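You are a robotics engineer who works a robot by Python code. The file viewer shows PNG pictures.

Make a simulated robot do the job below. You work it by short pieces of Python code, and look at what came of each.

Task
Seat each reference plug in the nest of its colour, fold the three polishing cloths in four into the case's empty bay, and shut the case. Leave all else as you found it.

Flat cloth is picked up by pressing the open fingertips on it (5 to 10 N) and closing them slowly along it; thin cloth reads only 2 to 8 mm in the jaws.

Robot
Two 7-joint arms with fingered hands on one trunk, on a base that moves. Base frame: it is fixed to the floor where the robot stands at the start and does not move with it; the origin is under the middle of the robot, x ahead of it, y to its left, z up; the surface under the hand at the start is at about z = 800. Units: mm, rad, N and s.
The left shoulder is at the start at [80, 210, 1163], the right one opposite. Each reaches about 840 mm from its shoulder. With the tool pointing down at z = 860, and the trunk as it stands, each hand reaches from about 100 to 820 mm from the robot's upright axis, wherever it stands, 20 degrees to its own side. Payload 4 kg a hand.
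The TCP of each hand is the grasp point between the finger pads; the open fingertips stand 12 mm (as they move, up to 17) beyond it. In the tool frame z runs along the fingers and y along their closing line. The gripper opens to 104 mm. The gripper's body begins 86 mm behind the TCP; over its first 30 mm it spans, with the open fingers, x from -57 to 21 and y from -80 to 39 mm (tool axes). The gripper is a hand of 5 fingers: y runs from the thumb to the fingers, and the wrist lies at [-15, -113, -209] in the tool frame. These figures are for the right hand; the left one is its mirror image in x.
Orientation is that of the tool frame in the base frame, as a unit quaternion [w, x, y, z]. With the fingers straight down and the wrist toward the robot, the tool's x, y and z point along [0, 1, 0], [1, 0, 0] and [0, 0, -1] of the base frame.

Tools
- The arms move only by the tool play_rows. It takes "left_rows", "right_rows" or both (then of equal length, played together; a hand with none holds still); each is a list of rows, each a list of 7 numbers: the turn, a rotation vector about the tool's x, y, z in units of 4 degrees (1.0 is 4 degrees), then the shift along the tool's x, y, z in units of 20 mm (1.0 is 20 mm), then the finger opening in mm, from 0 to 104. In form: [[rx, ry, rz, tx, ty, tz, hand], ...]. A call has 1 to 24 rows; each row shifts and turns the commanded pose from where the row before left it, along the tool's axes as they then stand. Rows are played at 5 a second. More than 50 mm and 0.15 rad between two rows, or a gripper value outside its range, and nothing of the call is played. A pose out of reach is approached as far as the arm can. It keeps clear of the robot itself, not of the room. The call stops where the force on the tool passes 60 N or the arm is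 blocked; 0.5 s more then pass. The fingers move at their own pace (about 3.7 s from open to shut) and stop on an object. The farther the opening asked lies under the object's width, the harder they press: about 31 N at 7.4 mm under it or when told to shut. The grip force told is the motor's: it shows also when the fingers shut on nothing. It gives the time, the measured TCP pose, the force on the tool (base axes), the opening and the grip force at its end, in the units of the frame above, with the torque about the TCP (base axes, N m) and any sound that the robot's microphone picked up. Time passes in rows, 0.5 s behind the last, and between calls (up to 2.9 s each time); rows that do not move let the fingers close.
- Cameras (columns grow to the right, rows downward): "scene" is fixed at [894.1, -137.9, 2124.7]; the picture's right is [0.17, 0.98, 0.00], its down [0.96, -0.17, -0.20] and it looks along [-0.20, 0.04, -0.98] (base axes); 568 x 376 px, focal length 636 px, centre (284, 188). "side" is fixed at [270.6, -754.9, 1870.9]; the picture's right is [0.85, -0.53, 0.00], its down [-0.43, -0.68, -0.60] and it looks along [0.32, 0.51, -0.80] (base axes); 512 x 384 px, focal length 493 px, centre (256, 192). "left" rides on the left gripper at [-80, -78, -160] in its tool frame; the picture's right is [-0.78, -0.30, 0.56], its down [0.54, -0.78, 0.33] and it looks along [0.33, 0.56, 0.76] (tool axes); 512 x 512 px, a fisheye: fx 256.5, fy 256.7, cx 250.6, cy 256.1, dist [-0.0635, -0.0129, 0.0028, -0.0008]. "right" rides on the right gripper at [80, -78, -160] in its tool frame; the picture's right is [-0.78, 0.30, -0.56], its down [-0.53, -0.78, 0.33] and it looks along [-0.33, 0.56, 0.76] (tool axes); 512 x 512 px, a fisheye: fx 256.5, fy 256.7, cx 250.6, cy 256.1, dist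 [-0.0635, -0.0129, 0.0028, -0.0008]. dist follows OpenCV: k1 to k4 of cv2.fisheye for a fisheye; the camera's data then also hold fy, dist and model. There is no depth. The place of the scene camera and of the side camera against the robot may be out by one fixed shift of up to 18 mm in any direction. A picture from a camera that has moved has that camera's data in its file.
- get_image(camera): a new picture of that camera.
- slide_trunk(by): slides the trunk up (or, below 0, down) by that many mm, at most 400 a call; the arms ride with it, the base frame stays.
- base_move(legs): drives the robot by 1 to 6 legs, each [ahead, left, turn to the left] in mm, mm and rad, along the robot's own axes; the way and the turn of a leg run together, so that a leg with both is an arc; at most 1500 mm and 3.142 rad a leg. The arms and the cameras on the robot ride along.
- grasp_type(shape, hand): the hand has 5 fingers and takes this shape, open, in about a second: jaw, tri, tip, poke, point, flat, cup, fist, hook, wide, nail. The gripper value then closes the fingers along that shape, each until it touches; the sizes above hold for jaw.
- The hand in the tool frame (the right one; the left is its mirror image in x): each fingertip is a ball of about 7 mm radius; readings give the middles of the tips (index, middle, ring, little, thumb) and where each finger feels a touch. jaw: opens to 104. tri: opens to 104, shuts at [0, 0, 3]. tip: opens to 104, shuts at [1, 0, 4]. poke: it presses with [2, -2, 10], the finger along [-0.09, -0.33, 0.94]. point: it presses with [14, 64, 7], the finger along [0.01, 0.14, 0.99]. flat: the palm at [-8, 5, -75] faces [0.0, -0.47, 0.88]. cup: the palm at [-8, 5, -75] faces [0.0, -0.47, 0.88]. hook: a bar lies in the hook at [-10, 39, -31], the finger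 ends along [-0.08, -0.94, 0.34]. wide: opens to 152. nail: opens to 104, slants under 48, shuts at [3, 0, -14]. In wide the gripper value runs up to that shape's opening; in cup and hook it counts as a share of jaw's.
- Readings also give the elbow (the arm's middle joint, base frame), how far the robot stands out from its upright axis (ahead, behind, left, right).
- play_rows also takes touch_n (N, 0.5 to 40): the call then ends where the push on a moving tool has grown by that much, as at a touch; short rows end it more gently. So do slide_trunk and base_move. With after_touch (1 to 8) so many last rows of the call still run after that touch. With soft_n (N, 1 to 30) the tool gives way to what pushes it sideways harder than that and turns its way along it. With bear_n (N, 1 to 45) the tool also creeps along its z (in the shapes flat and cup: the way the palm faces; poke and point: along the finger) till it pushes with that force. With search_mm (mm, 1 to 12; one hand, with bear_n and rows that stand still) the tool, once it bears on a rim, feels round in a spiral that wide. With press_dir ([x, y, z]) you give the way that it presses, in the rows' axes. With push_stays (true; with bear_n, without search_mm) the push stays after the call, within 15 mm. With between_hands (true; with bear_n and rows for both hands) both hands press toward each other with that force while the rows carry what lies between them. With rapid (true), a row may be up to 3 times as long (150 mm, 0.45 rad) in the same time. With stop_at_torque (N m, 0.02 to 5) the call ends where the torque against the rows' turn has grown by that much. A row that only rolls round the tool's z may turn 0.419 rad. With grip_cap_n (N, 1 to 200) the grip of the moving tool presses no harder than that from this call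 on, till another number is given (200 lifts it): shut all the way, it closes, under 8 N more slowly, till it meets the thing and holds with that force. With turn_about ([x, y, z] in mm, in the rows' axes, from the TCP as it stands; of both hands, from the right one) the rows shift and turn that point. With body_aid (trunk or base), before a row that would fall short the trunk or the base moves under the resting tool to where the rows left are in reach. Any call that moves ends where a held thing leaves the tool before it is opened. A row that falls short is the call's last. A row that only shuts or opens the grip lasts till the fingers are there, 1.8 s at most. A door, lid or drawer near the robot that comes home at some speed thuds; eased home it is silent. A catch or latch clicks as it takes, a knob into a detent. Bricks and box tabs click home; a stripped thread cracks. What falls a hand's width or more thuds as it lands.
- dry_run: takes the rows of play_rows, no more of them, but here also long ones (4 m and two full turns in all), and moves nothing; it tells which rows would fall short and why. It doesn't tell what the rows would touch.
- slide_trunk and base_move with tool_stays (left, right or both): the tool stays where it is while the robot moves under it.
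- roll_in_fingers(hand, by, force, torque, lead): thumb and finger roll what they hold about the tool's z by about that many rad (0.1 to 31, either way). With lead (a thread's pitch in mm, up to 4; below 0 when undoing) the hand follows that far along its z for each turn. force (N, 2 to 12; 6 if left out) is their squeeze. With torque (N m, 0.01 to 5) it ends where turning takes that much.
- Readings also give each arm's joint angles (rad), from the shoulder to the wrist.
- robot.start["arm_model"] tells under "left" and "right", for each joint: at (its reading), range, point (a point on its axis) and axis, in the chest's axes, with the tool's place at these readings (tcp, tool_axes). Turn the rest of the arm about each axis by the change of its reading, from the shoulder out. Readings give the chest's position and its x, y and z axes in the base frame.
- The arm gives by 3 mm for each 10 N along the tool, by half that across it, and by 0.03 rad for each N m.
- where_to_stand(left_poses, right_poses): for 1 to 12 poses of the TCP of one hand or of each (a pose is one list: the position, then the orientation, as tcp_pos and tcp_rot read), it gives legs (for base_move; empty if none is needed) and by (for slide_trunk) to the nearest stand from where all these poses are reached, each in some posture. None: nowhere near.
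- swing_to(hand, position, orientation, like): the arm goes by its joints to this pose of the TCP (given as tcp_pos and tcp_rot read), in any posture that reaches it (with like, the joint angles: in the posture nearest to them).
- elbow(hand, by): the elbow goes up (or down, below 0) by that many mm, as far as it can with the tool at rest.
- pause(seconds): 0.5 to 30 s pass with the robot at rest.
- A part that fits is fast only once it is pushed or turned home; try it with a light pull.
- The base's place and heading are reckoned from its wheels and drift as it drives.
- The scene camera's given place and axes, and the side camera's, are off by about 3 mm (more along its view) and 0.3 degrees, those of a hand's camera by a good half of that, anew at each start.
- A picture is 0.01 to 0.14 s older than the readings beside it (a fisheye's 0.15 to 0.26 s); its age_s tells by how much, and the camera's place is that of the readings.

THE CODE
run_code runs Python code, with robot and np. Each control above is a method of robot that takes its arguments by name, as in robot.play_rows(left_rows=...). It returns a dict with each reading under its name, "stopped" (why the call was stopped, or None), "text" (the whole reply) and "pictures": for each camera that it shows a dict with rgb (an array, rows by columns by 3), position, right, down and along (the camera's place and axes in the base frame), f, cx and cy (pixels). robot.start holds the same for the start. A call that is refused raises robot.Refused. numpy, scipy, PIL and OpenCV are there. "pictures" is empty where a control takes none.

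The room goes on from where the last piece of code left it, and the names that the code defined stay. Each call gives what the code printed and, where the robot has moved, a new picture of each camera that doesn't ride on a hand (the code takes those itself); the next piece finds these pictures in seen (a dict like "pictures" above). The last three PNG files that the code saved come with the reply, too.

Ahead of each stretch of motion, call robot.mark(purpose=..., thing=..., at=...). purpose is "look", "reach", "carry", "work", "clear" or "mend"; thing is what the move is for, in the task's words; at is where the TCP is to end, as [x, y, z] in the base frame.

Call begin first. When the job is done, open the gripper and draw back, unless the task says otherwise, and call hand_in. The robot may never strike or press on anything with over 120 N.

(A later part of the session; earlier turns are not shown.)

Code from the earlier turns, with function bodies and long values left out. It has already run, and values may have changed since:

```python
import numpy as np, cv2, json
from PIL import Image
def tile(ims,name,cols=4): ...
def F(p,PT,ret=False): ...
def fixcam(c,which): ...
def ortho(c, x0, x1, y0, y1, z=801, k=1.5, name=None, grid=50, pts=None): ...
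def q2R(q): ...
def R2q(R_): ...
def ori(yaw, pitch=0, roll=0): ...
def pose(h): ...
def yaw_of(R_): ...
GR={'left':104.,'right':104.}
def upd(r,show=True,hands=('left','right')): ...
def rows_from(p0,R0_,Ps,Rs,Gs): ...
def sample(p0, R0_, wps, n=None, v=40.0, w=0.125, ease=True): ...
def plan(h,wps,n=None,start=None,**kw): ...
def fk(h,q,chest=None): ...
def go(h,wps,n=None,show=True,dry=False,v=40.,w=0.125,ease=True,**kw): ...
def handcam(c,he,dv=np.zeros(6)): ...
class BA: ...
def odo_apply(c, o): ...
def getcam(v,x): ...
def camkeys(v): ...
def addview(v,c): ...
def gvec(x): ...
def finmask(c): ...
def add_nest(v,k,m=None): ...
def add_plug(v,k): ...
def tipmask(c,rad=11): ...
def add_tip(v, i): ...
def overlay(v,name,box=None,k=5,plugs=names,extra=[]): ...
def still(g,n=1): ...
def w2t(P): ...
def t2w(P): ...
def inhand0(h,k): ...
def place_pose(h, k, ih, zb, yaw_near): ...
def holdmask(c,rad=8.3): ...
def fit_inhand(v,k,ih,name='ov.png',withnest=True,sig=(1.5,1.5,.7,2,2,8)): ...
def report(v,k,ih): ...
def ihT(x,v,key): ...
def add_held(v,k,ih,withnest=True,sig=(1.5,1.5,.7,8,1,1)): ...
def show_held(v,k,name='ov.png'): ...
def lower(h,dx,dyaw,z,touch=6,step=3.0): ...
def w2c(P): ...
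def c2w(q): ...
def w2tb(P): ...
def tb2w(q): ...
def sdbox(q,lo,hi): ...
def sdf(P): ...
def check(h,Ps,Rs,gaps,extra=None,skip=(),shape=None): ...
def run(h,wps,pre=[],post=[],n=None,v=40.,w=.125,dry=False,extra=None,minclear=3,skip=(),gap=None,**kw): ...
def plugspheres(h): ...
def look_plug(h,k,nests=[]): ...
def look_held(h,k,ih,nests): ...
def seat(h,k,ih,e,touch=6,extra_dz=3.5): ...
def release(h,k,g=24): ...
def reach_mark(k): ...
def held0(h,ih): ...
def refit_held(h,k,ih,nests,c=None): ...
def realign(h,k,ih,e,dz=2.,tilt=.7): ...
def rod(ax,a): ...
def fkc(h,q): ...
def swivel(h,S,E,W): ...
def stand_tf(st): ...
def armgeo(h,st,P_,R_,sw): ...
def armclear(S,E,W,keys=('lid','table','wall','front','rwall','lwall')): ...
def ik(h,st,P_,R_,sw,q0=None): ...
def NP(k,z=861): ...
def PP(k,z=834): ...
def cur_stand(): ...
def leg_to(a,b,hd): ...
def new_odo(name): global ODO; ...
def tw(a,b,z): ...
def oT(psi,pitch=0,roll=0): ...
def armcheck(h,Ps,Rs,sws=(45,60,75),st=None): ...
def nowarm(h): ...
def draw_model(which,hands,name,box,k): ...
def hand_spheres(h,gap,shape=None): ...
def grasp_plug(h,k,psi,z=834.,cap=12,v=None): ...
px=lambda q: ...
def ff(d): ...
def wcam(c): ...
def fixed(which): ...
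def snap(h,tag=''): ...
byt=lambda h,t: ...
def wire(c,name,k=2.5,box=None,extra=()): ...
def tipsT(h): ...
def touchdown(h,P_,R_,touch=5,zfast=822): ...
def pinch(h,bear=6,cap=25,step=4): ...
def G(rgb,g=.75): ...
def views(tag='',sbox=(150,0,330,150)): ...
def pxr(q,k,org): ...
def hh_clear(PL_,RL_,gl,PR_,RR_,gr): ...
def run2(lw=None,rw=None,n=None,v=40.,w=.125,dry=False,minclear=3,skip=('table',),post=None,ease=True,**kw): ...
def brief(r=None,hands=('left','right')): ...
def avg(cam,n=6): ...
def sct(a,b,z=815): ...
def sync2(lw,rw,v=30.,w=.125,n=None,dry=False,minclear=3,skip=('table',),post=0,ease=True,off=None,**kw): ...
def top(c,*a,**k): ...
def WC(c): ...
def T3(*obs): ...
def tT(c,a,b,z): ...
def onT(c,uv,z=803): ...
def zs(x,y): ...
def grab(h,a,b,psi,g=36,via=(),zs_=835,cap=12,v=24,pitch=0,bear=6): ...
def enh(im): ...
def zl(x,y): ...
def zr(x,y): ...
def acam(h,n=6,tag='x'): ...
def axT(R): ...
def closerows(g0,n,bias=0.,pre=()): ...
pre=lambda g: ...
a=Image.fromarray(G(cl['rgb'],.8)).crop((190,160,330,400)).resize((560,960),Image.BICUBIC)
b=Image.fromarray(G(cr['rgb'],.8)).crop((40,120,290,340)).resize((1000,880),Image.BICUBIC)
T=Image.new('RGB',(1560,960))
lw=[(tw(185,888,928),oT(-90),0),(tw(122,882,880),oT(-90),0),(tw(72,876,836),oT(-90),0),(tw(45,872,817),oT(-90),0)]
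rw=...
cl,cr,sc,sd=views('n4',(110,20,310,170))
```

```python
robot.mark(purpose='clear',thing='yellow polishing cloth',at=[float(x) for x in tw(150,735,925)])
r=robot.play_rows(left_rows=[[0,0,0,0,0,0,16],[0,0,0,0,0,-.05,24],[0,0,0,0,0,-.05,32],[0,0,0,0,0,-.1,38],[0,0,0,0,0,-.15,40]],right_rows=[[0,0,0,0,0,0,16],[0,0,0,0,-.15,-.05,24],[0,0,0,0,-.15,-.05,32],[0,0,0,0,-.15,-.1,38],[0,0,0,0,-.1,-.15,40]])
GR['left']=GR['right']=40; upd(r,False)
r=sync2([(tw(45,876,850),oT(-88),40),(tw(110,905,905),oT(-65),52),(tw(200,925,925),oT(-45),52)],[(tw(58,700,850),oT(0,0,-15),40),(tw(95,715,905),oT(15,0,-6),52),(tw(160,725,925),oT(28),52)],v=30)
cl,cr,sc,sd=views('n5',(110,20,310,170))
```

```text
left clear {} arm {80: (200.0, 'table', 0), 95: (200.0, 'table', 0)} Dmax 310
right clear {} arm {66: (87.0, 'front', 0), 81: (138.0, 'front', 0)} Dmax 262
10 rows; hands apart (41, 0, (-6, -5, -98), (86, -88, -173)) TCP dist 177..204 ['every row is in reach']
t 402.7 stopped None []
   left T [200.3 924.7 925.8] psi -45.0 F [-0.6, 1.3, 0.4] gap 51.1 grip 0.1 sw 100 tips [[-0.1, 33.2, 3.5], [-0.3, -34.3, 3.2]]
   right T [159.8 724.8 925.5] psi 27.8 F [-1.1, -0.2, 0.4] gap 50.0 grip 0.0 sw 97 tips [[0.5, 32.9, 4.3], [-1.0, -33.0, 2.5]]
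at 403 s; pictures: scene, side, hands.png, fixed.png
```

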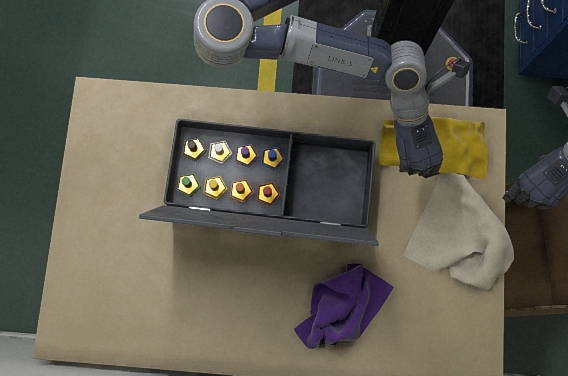

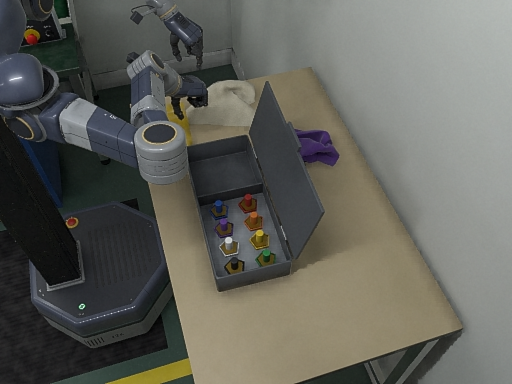

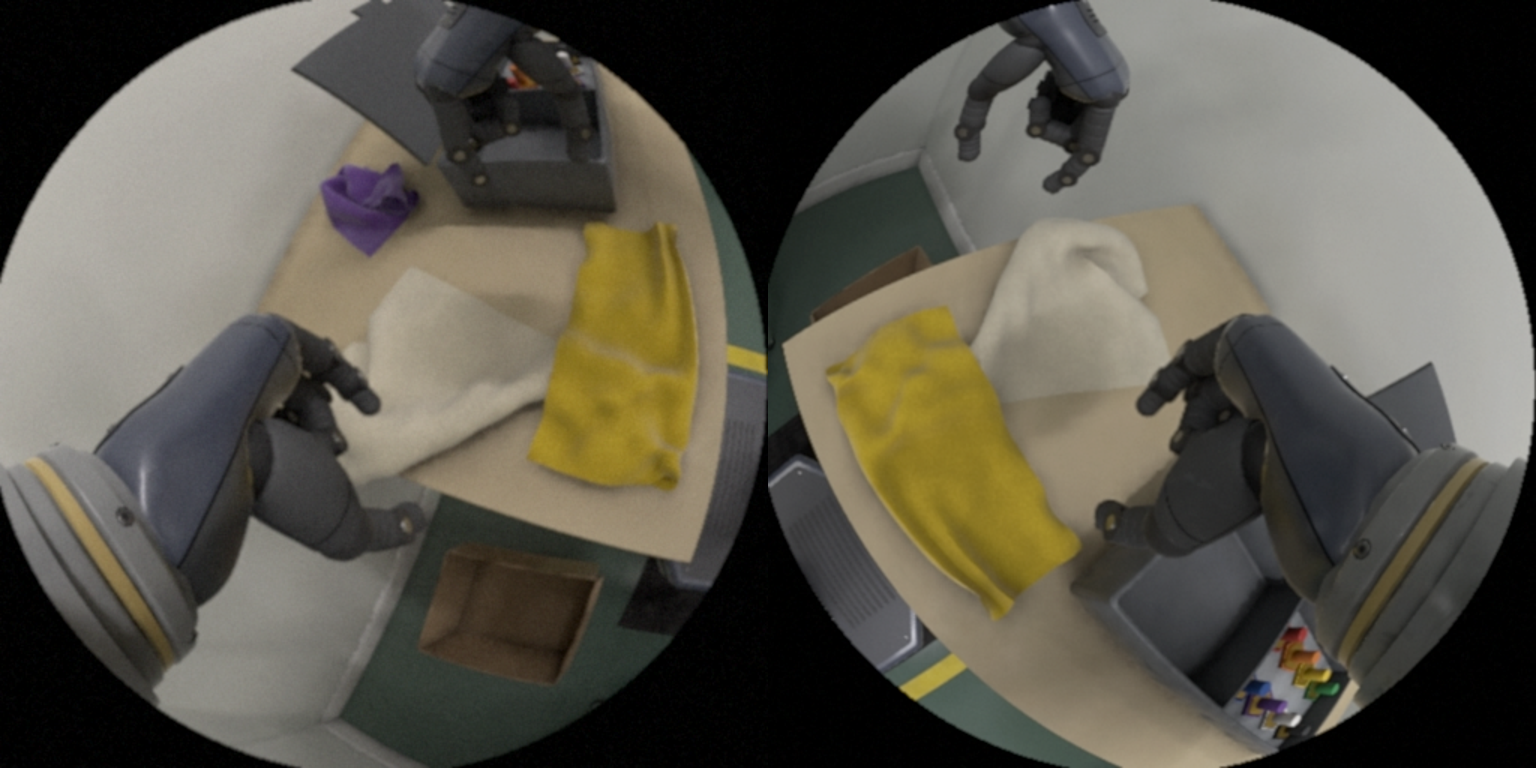

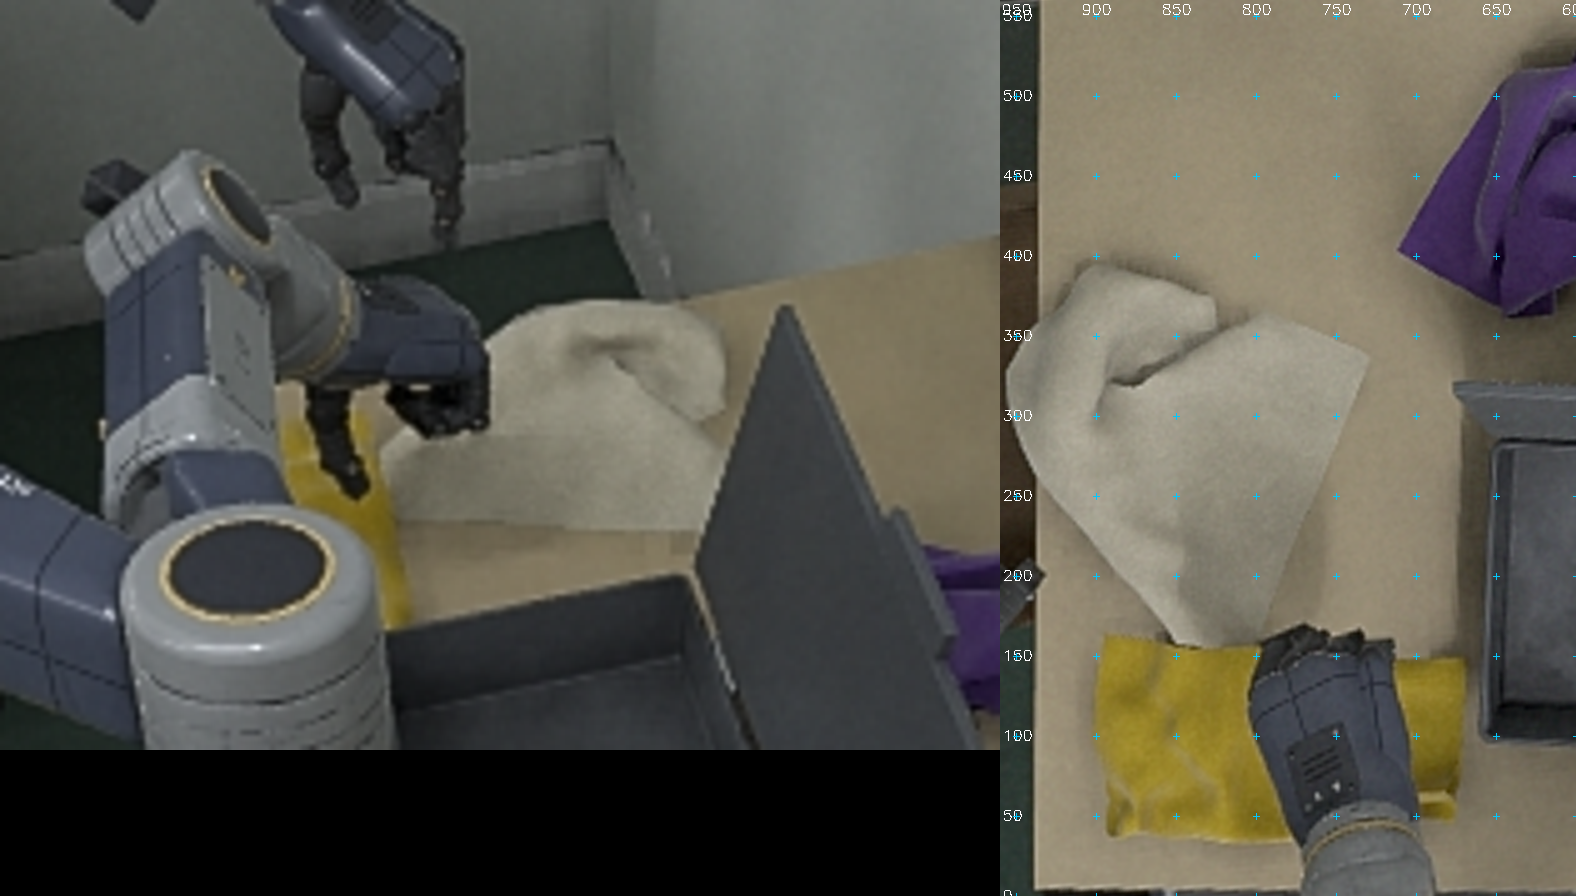

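```python
cl=acam('left',5); cr=acam('right',5); sc=dict(sc); sc['rgb']=avg('scene',10); sd=dict(sd); sd['rgb']=avg('side',10)
def crop(c,box,k,gam=.85,con=None):
    im=Image.fromarray(G(c['rgb'],gam)).crop(box); im=im.resize((int(im.width*k),int(im.height*k)),Image.BICUBIC)
    if con:
        x=np.asarray(im).astype(float); im=Image.fromarray(np.clip((x-con[0])/(con[1]-con[0])*255,0,255).astype(np.uint8))
    return im
tile([crop(cr,(120,130,290,290),5.5,con=(90,200)),crop(sc,(395,160,525,300),6.3,con=(80,200)),crop(sd,(175,65,275,135),9,con=(80,190)),crop(cl,(205,165,385,335),5,con=(90,210))],'u.png',2)
i1=top(cl,10,200,650,930,z=807,k=3.2,gam=.8); i2=top(cr,10,200,650,930,z=807,k=3.2,gam=.8)
tile([i1,i2],'t.png',2)
```

```text
at 403 s; pictures: u.png, t.png
```

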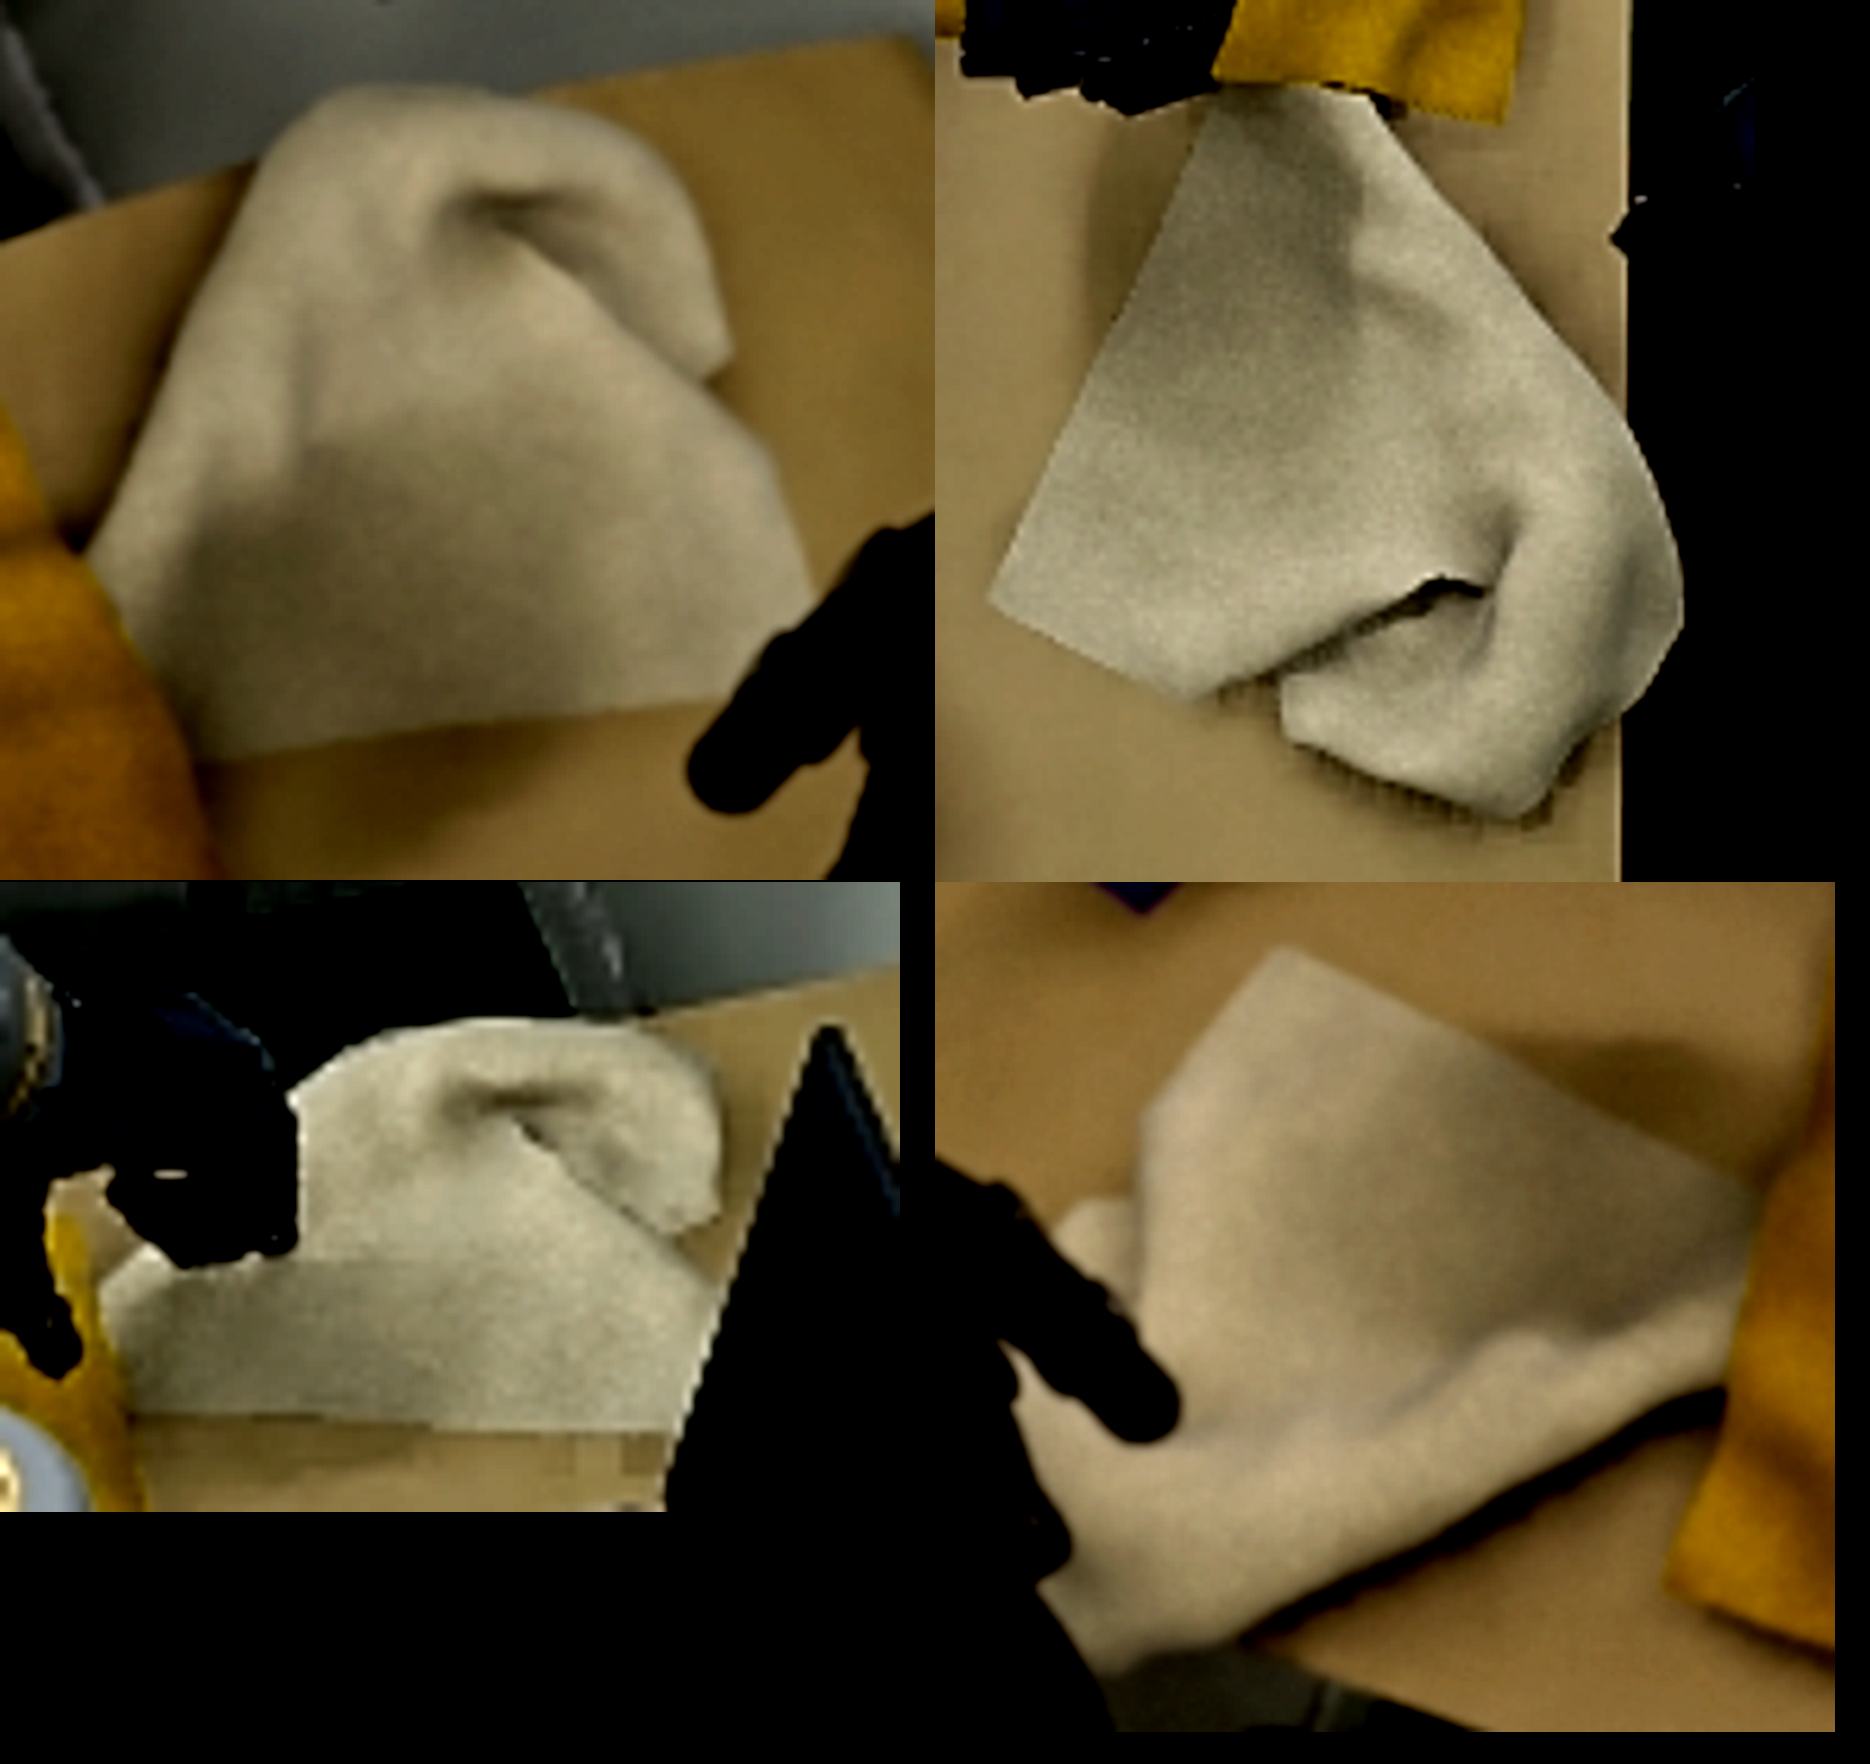

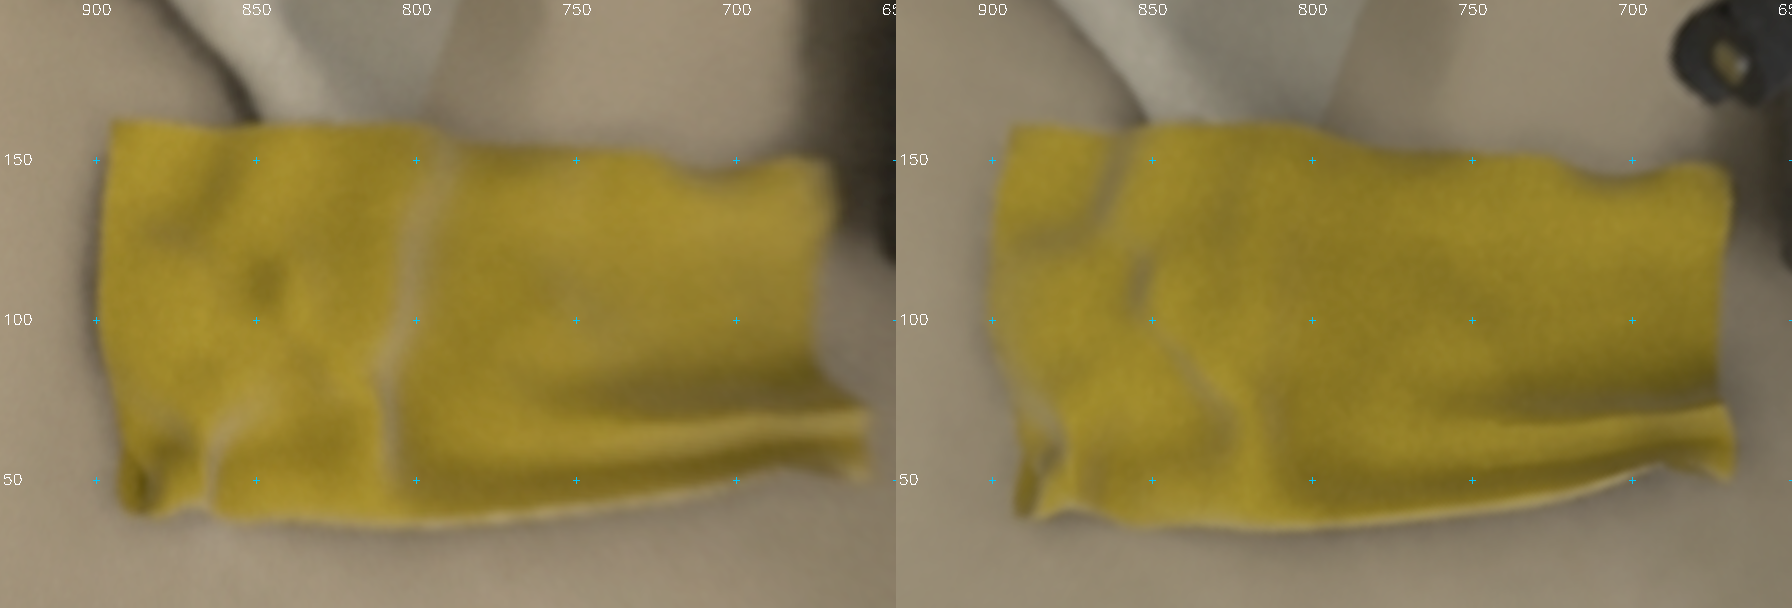

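```python
i1=top(cl,260,400,680,850,z=802,k=5,gam=.8,grid=20); i3=top(sc,260,400,680,850,z=802,k=5,gam=.8,grid=20)
tile([i1,i3],'t.png',2)
lw=[(tw(255,860,905),oT(-33),52),(tw(312,765,860),oT(-21),52),(tw(319.5,749,820),oT(-21),52)]
rw=[(tw(120,660,945),oT(38),52),(tw(90,605,955),oT(45),52),(tw(85,595,955),oT(45),52)]
sync2(lw,rw,v=30,dry=True)
```

```text
left clear {} arm {85: (149.0, 'lid', 10), 100: (149.0, 'lid', 10)} Dmax 458
right clear {} arm {82: (199.0, 'front', 0), 97: (225.0, 'front', 0)} Dmax 253
11 rows; hands apart (78, 10, (-86, -88, -173), (3, 49, -28)) TCP dist 208..311 ['every row is in reach']
at 403 s; pictures: scene, side, t.png
```

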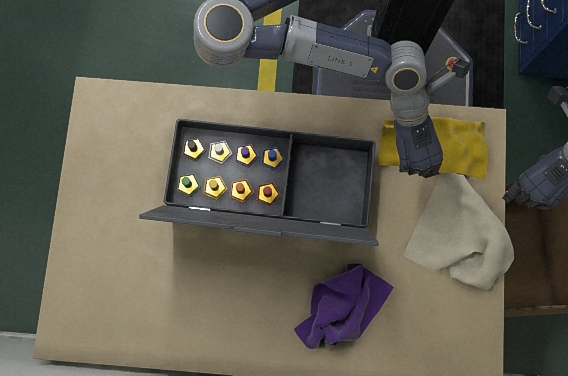

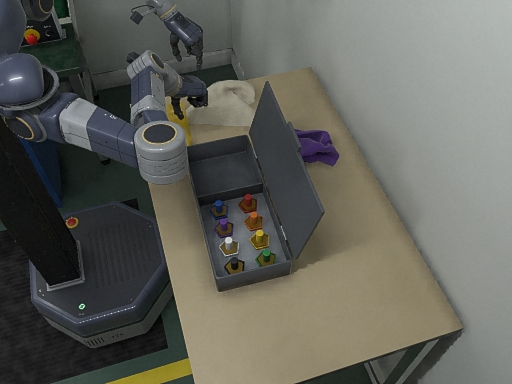

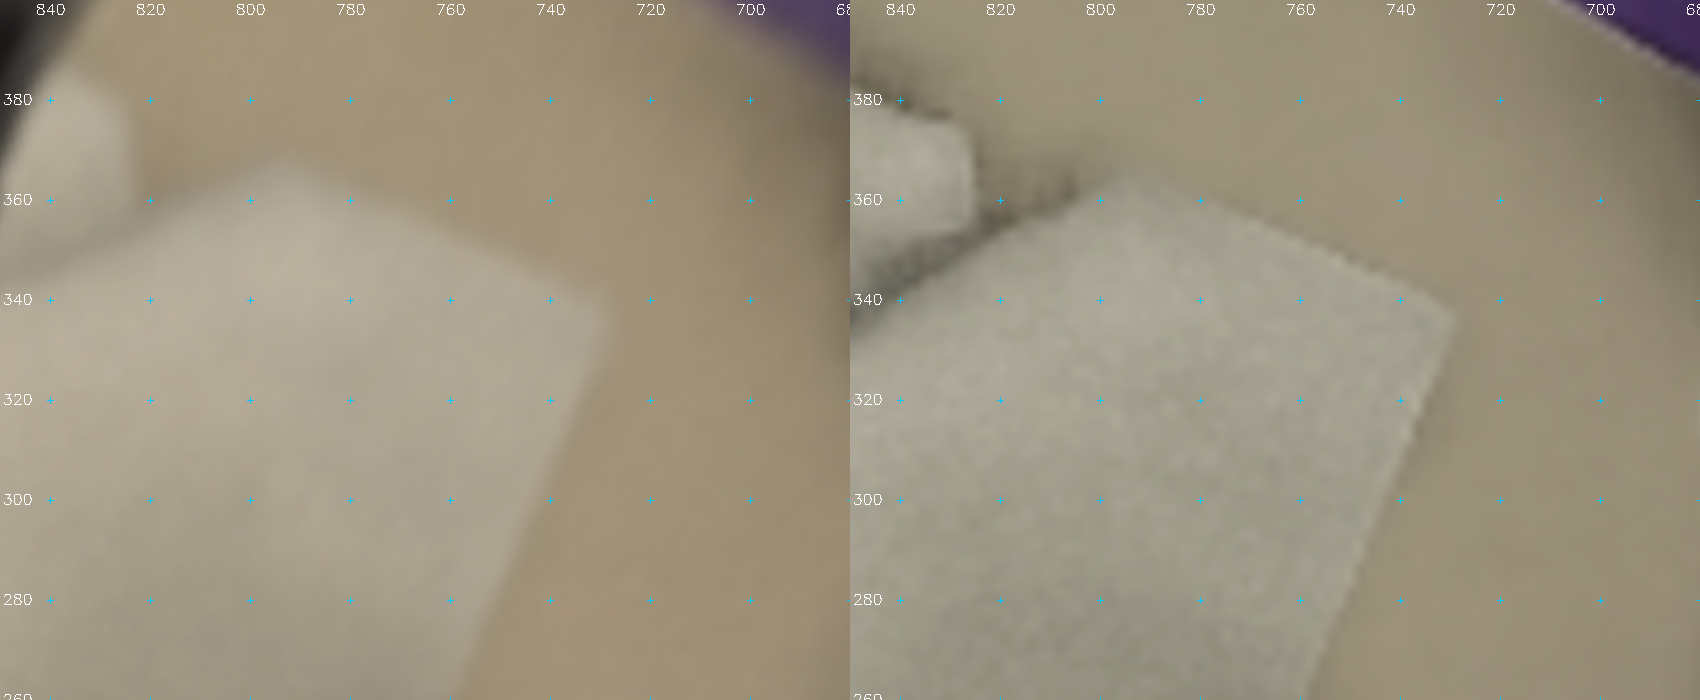

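```python
robot.mark(purpose='reach',thing='white polishing cloth (corner)',at=[float(x) for x in tw(320,747,813)])
lw=[(tw(255,860,905),oT(-33),52),(tw(314,760,858),oT(-21),52),(tw(320,747,818),oT(-21),52)]
rw=[(tw(125,670,945),oT(38),52),(tw(100,620,955),oT(45),52),(tw(95,612,955),oT(45),52)]
r=sync2(lw,rw,v=28)
def bite(hs,g=52,bias=0.,bear=8,cap=13,n=10):
    if isinstance(hs,str): hs=[hs]
    pre=[[0,0,0,0,0,.12,g],[0,0,0,0,0,.08,g],[0,0,0,0,0,0,g],[0,0,0,0,0,0,g]]
    b_=bias if isinstance(bias,dict) else {h:bias for h in hs}
    r=robot.play_rows(**{h+'_rows':closerows(g,n,b_[h],pre) for h in hs},bear_n=bear,grip_cap_n=cap)
    for h in hs: GR[h]=0
    upd(r,False); brief(r,hs); return r
print(np.round(tipsT('left')[[0,4]]))
r=bite('left',bias=-.7)
cl=acam('left',3); cr=acam('right',3)
tile([crop(cl,(130,130,400,400),3.3),crop(cr,(130,100,400,370),3.3)],'u.png',2)
```

```text
left clear {} arm {85: (147.0, 'lid', 11), 100: (147.0, 'lid', 11)} Dmax 460
right clear {} arm {82: (198.0, 'front', 0), 97: (224.0, 'front', 0)} Dmax 254
12 rows; hands apart (59, 11, (-86, -88, -173), (3, 49, -28)) TCP dist 207..296 ['every row is in reach']
t 406.2 stopped None []
   left T [319.5 746.6 816.2] psi -21.3 F [-0.6, 0.8, -0.2] gap 51.1 grip 0.1 sw 97 tips [[-0.1, 33.2, 3.5], [-0.3, -34.3, 3.2]]
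   right T [ 95.5 612.4 954.5] psi 45.2 F [-0.2, 0.4, 0.3] gap 50.0 grip 0.0 sw 101 tips [[0.5, 32.9, 4.3], [-1.0, -33.0, 2.5]]
[[350. 734. 813.]
 [287. 759. 813.]]
t 409.9 stopped None []
   left T [305.1 752.4 811. ] psi -20.8 F [2.9, 1.4, 7.7] gap 13.3 grip 13.0 sw 96 tips [[-1.4, 10.1, 1.3], [-0.6, -8.2, 0.4]]
at 410 s; pictures: scene, side, u.png
```

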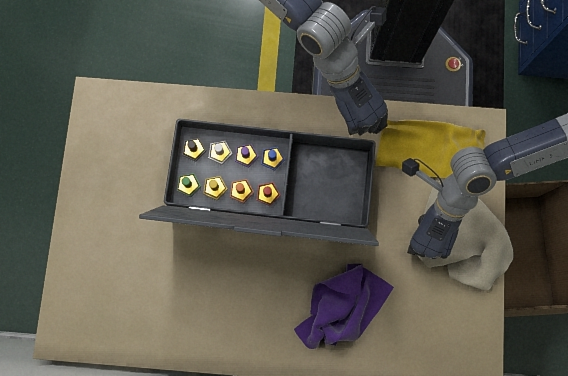

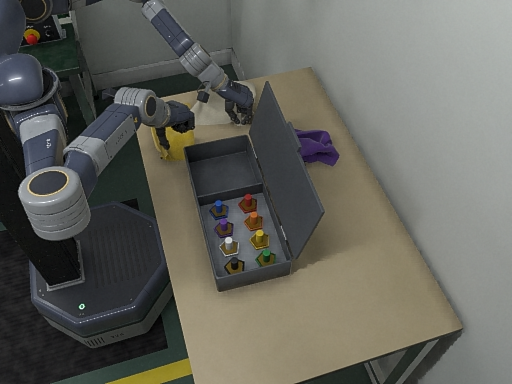

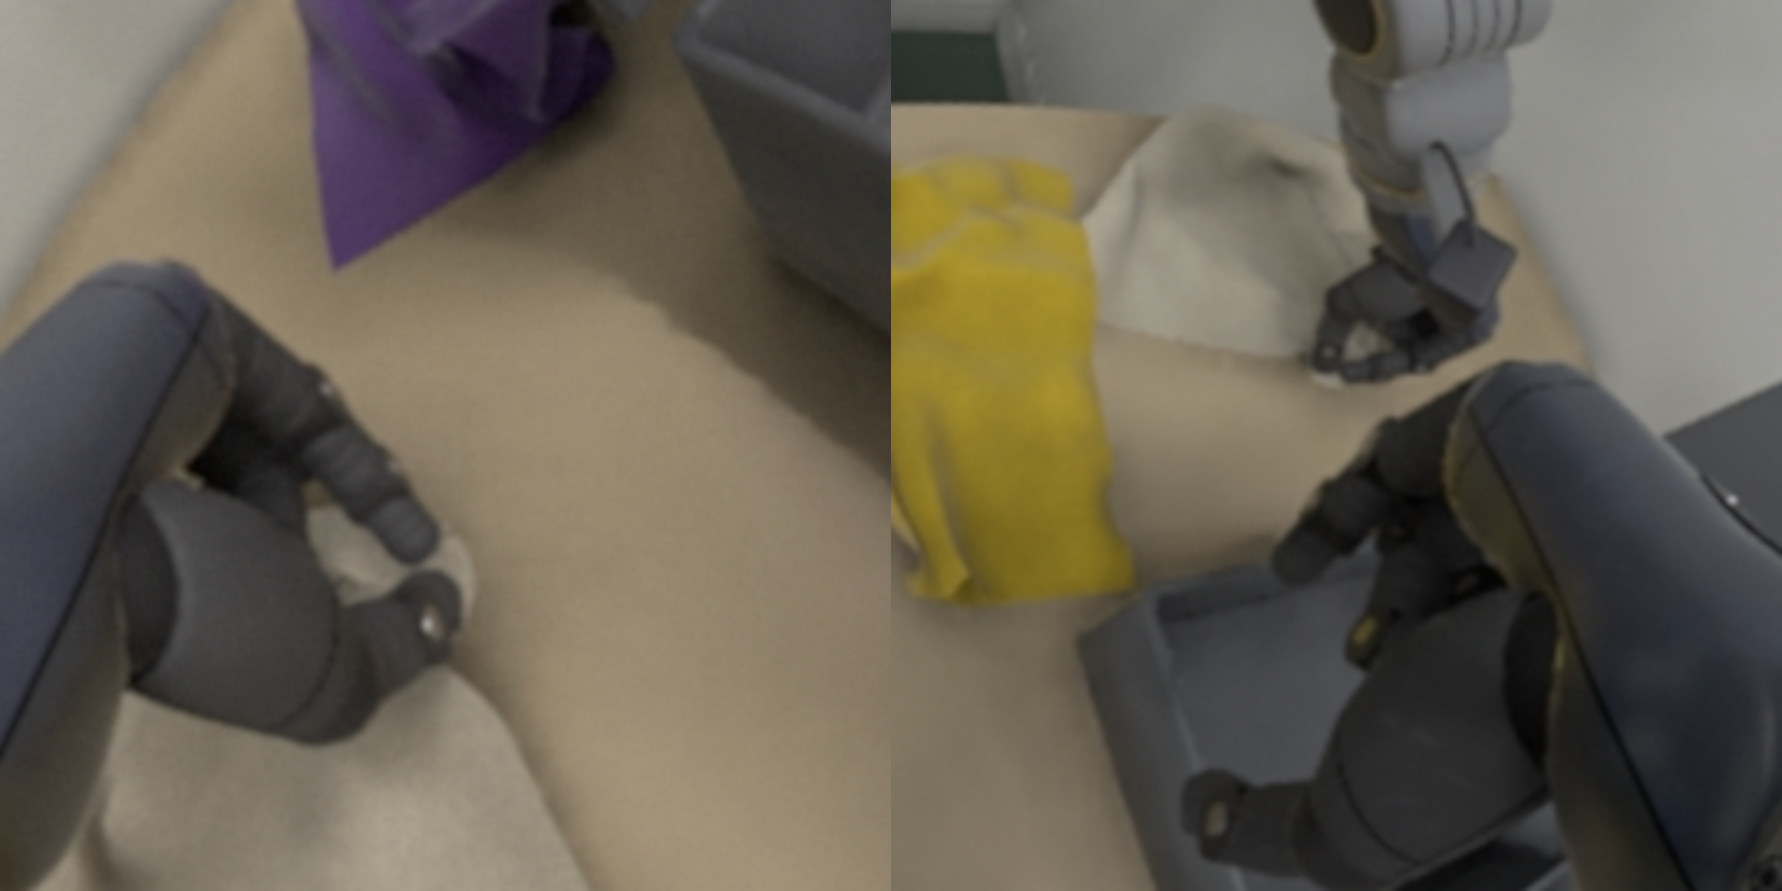

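```python
W0=np.array([116,815,808.])
def sph(head,el,R=195): 
    h_,e_=np.radians([head,el]); q=W0+R*np.array([np.cos(e_)*np.cos(h_),np.cos(e_)*np.sin(h_),np.sin(e_)]); return tw(*q)
robot.mark(purpose='work',thing='white polishing cloth (lift to open it out)',at=[float(x) for x in sph(5,63)])
r=run2(lw=[(sph(-18,6,197),oT(-21),0),(sph(-15,25),oT(-35),0),(sph(-7,47),oT(-55),0),(sph(5,63),oT(-70),0)],v=20,post={'left':still(0,3)})
cl,cr,sc,sd=views('n6',(110,20,310,170))
```

```text
left clear {} arm {81: (161.0, 'lid', 0), 96: (161.0, 'lid', 0)} Dmax 443
14 rows; hands apart (50, 0, (-86, -88, -173), (3, 48, -28)) ['every row is in reach']
t 413.5 stopped None []
   left T [204.4 823.9 977.7] psi -70.4 F [0.3, 0.5, -1.7] gap 7.9 grip 13.3 sw 90 tips [[-0.9, 7.1, 3.2], [-1.9, -7.0, 0.9]]
at 414 s; pictures: scene, side, hands.png, fixed.png
```

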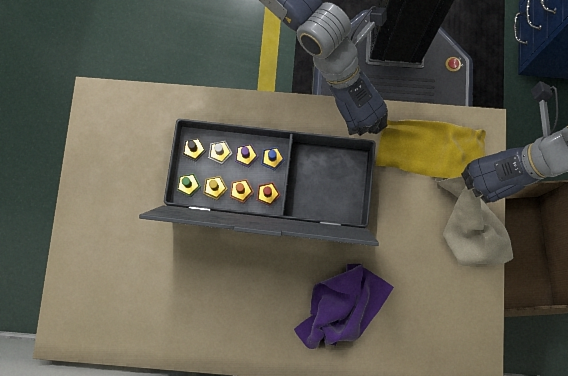

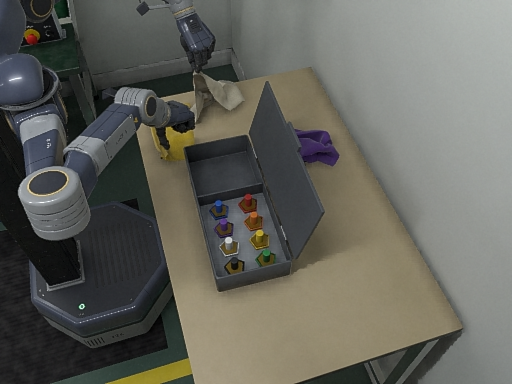

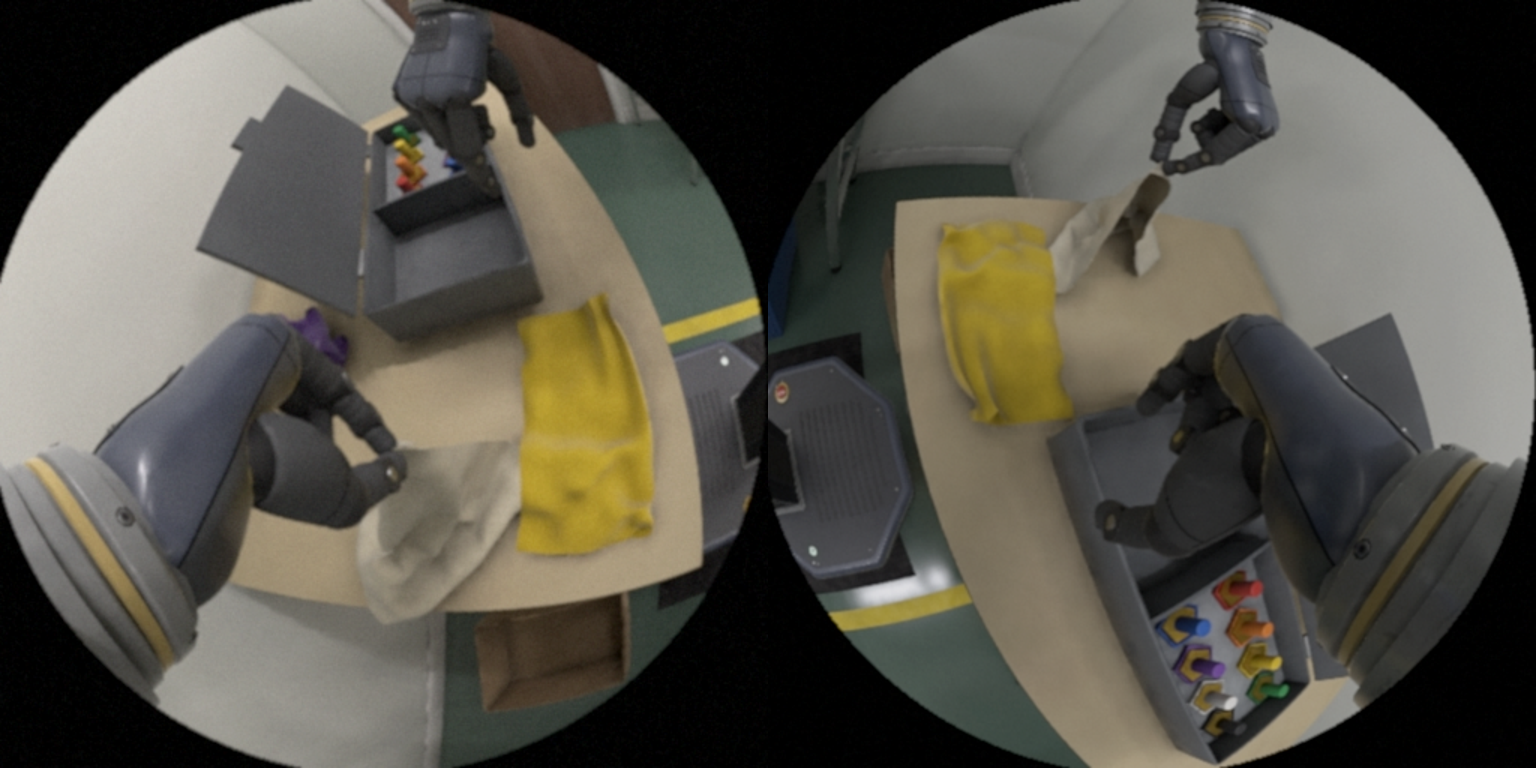

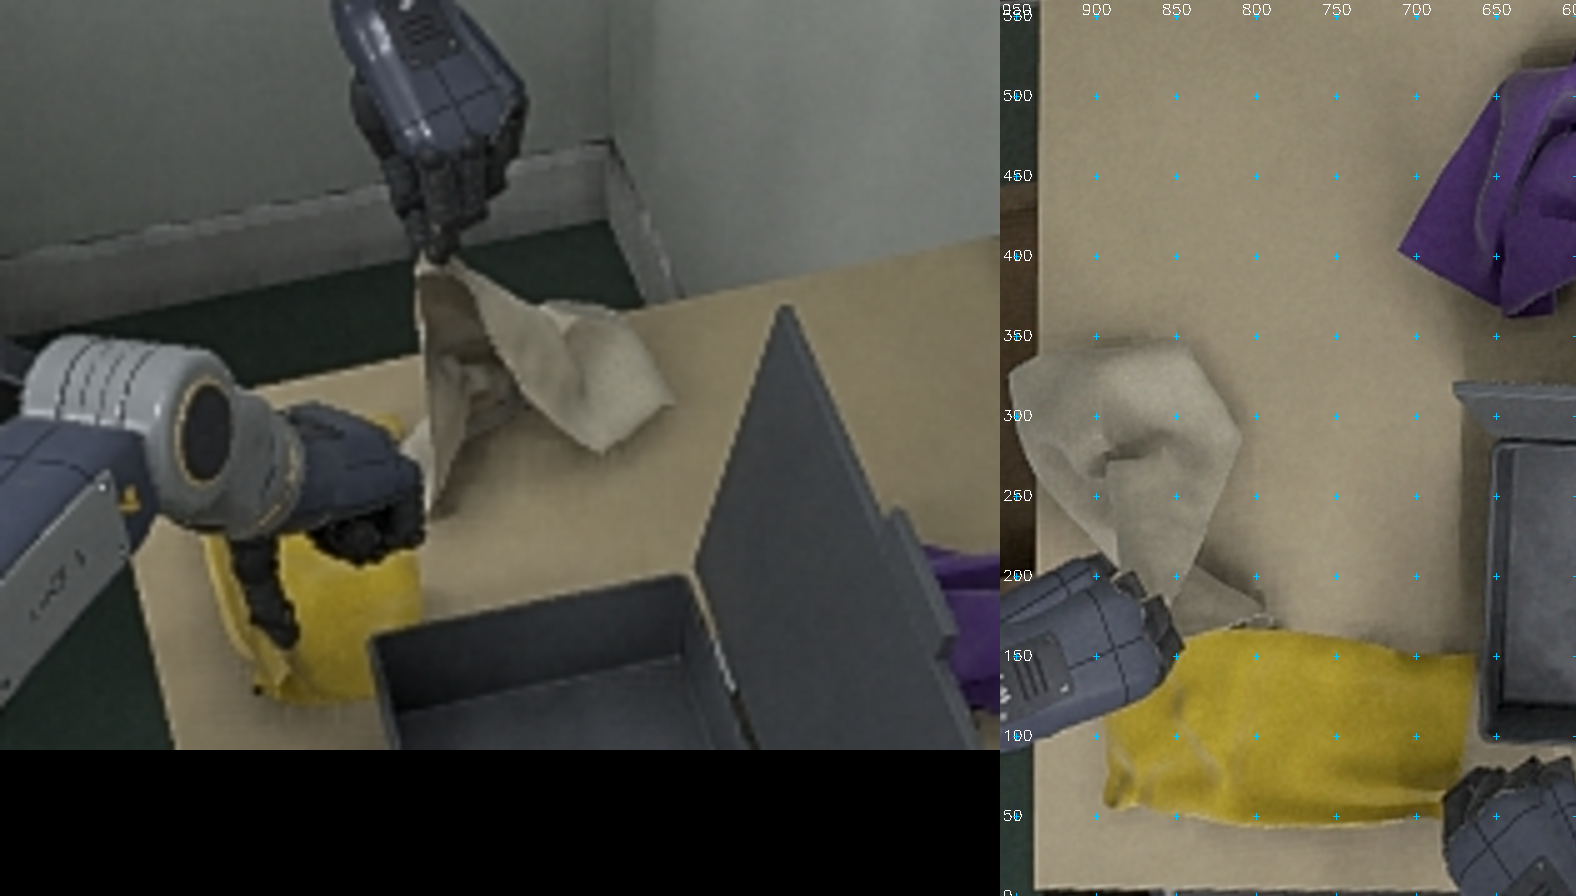

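```python
def four(n=5):
    global cl,cr,sc,sd
    cl=acam('left',n); cr=acam('right',n); sc=dict(fixed('scene')); sc['rgb']=avg('scene',2*n); sd=dict(fixed('side')); sd['rgb']=avg('side',2*n)
four()
tile([crop(cr,(180,100,290,210),8,con=(30,190)),crop(sc,(420,165,525,275),8,con=(60,200)),crop(sd,(175,55,255,135),11,con=(40,190)),crop(cl,(225,285,360,420),6.5,con=(70,200))],'u.png',2)
```

```text
at 414 s; pictures: u.png
```

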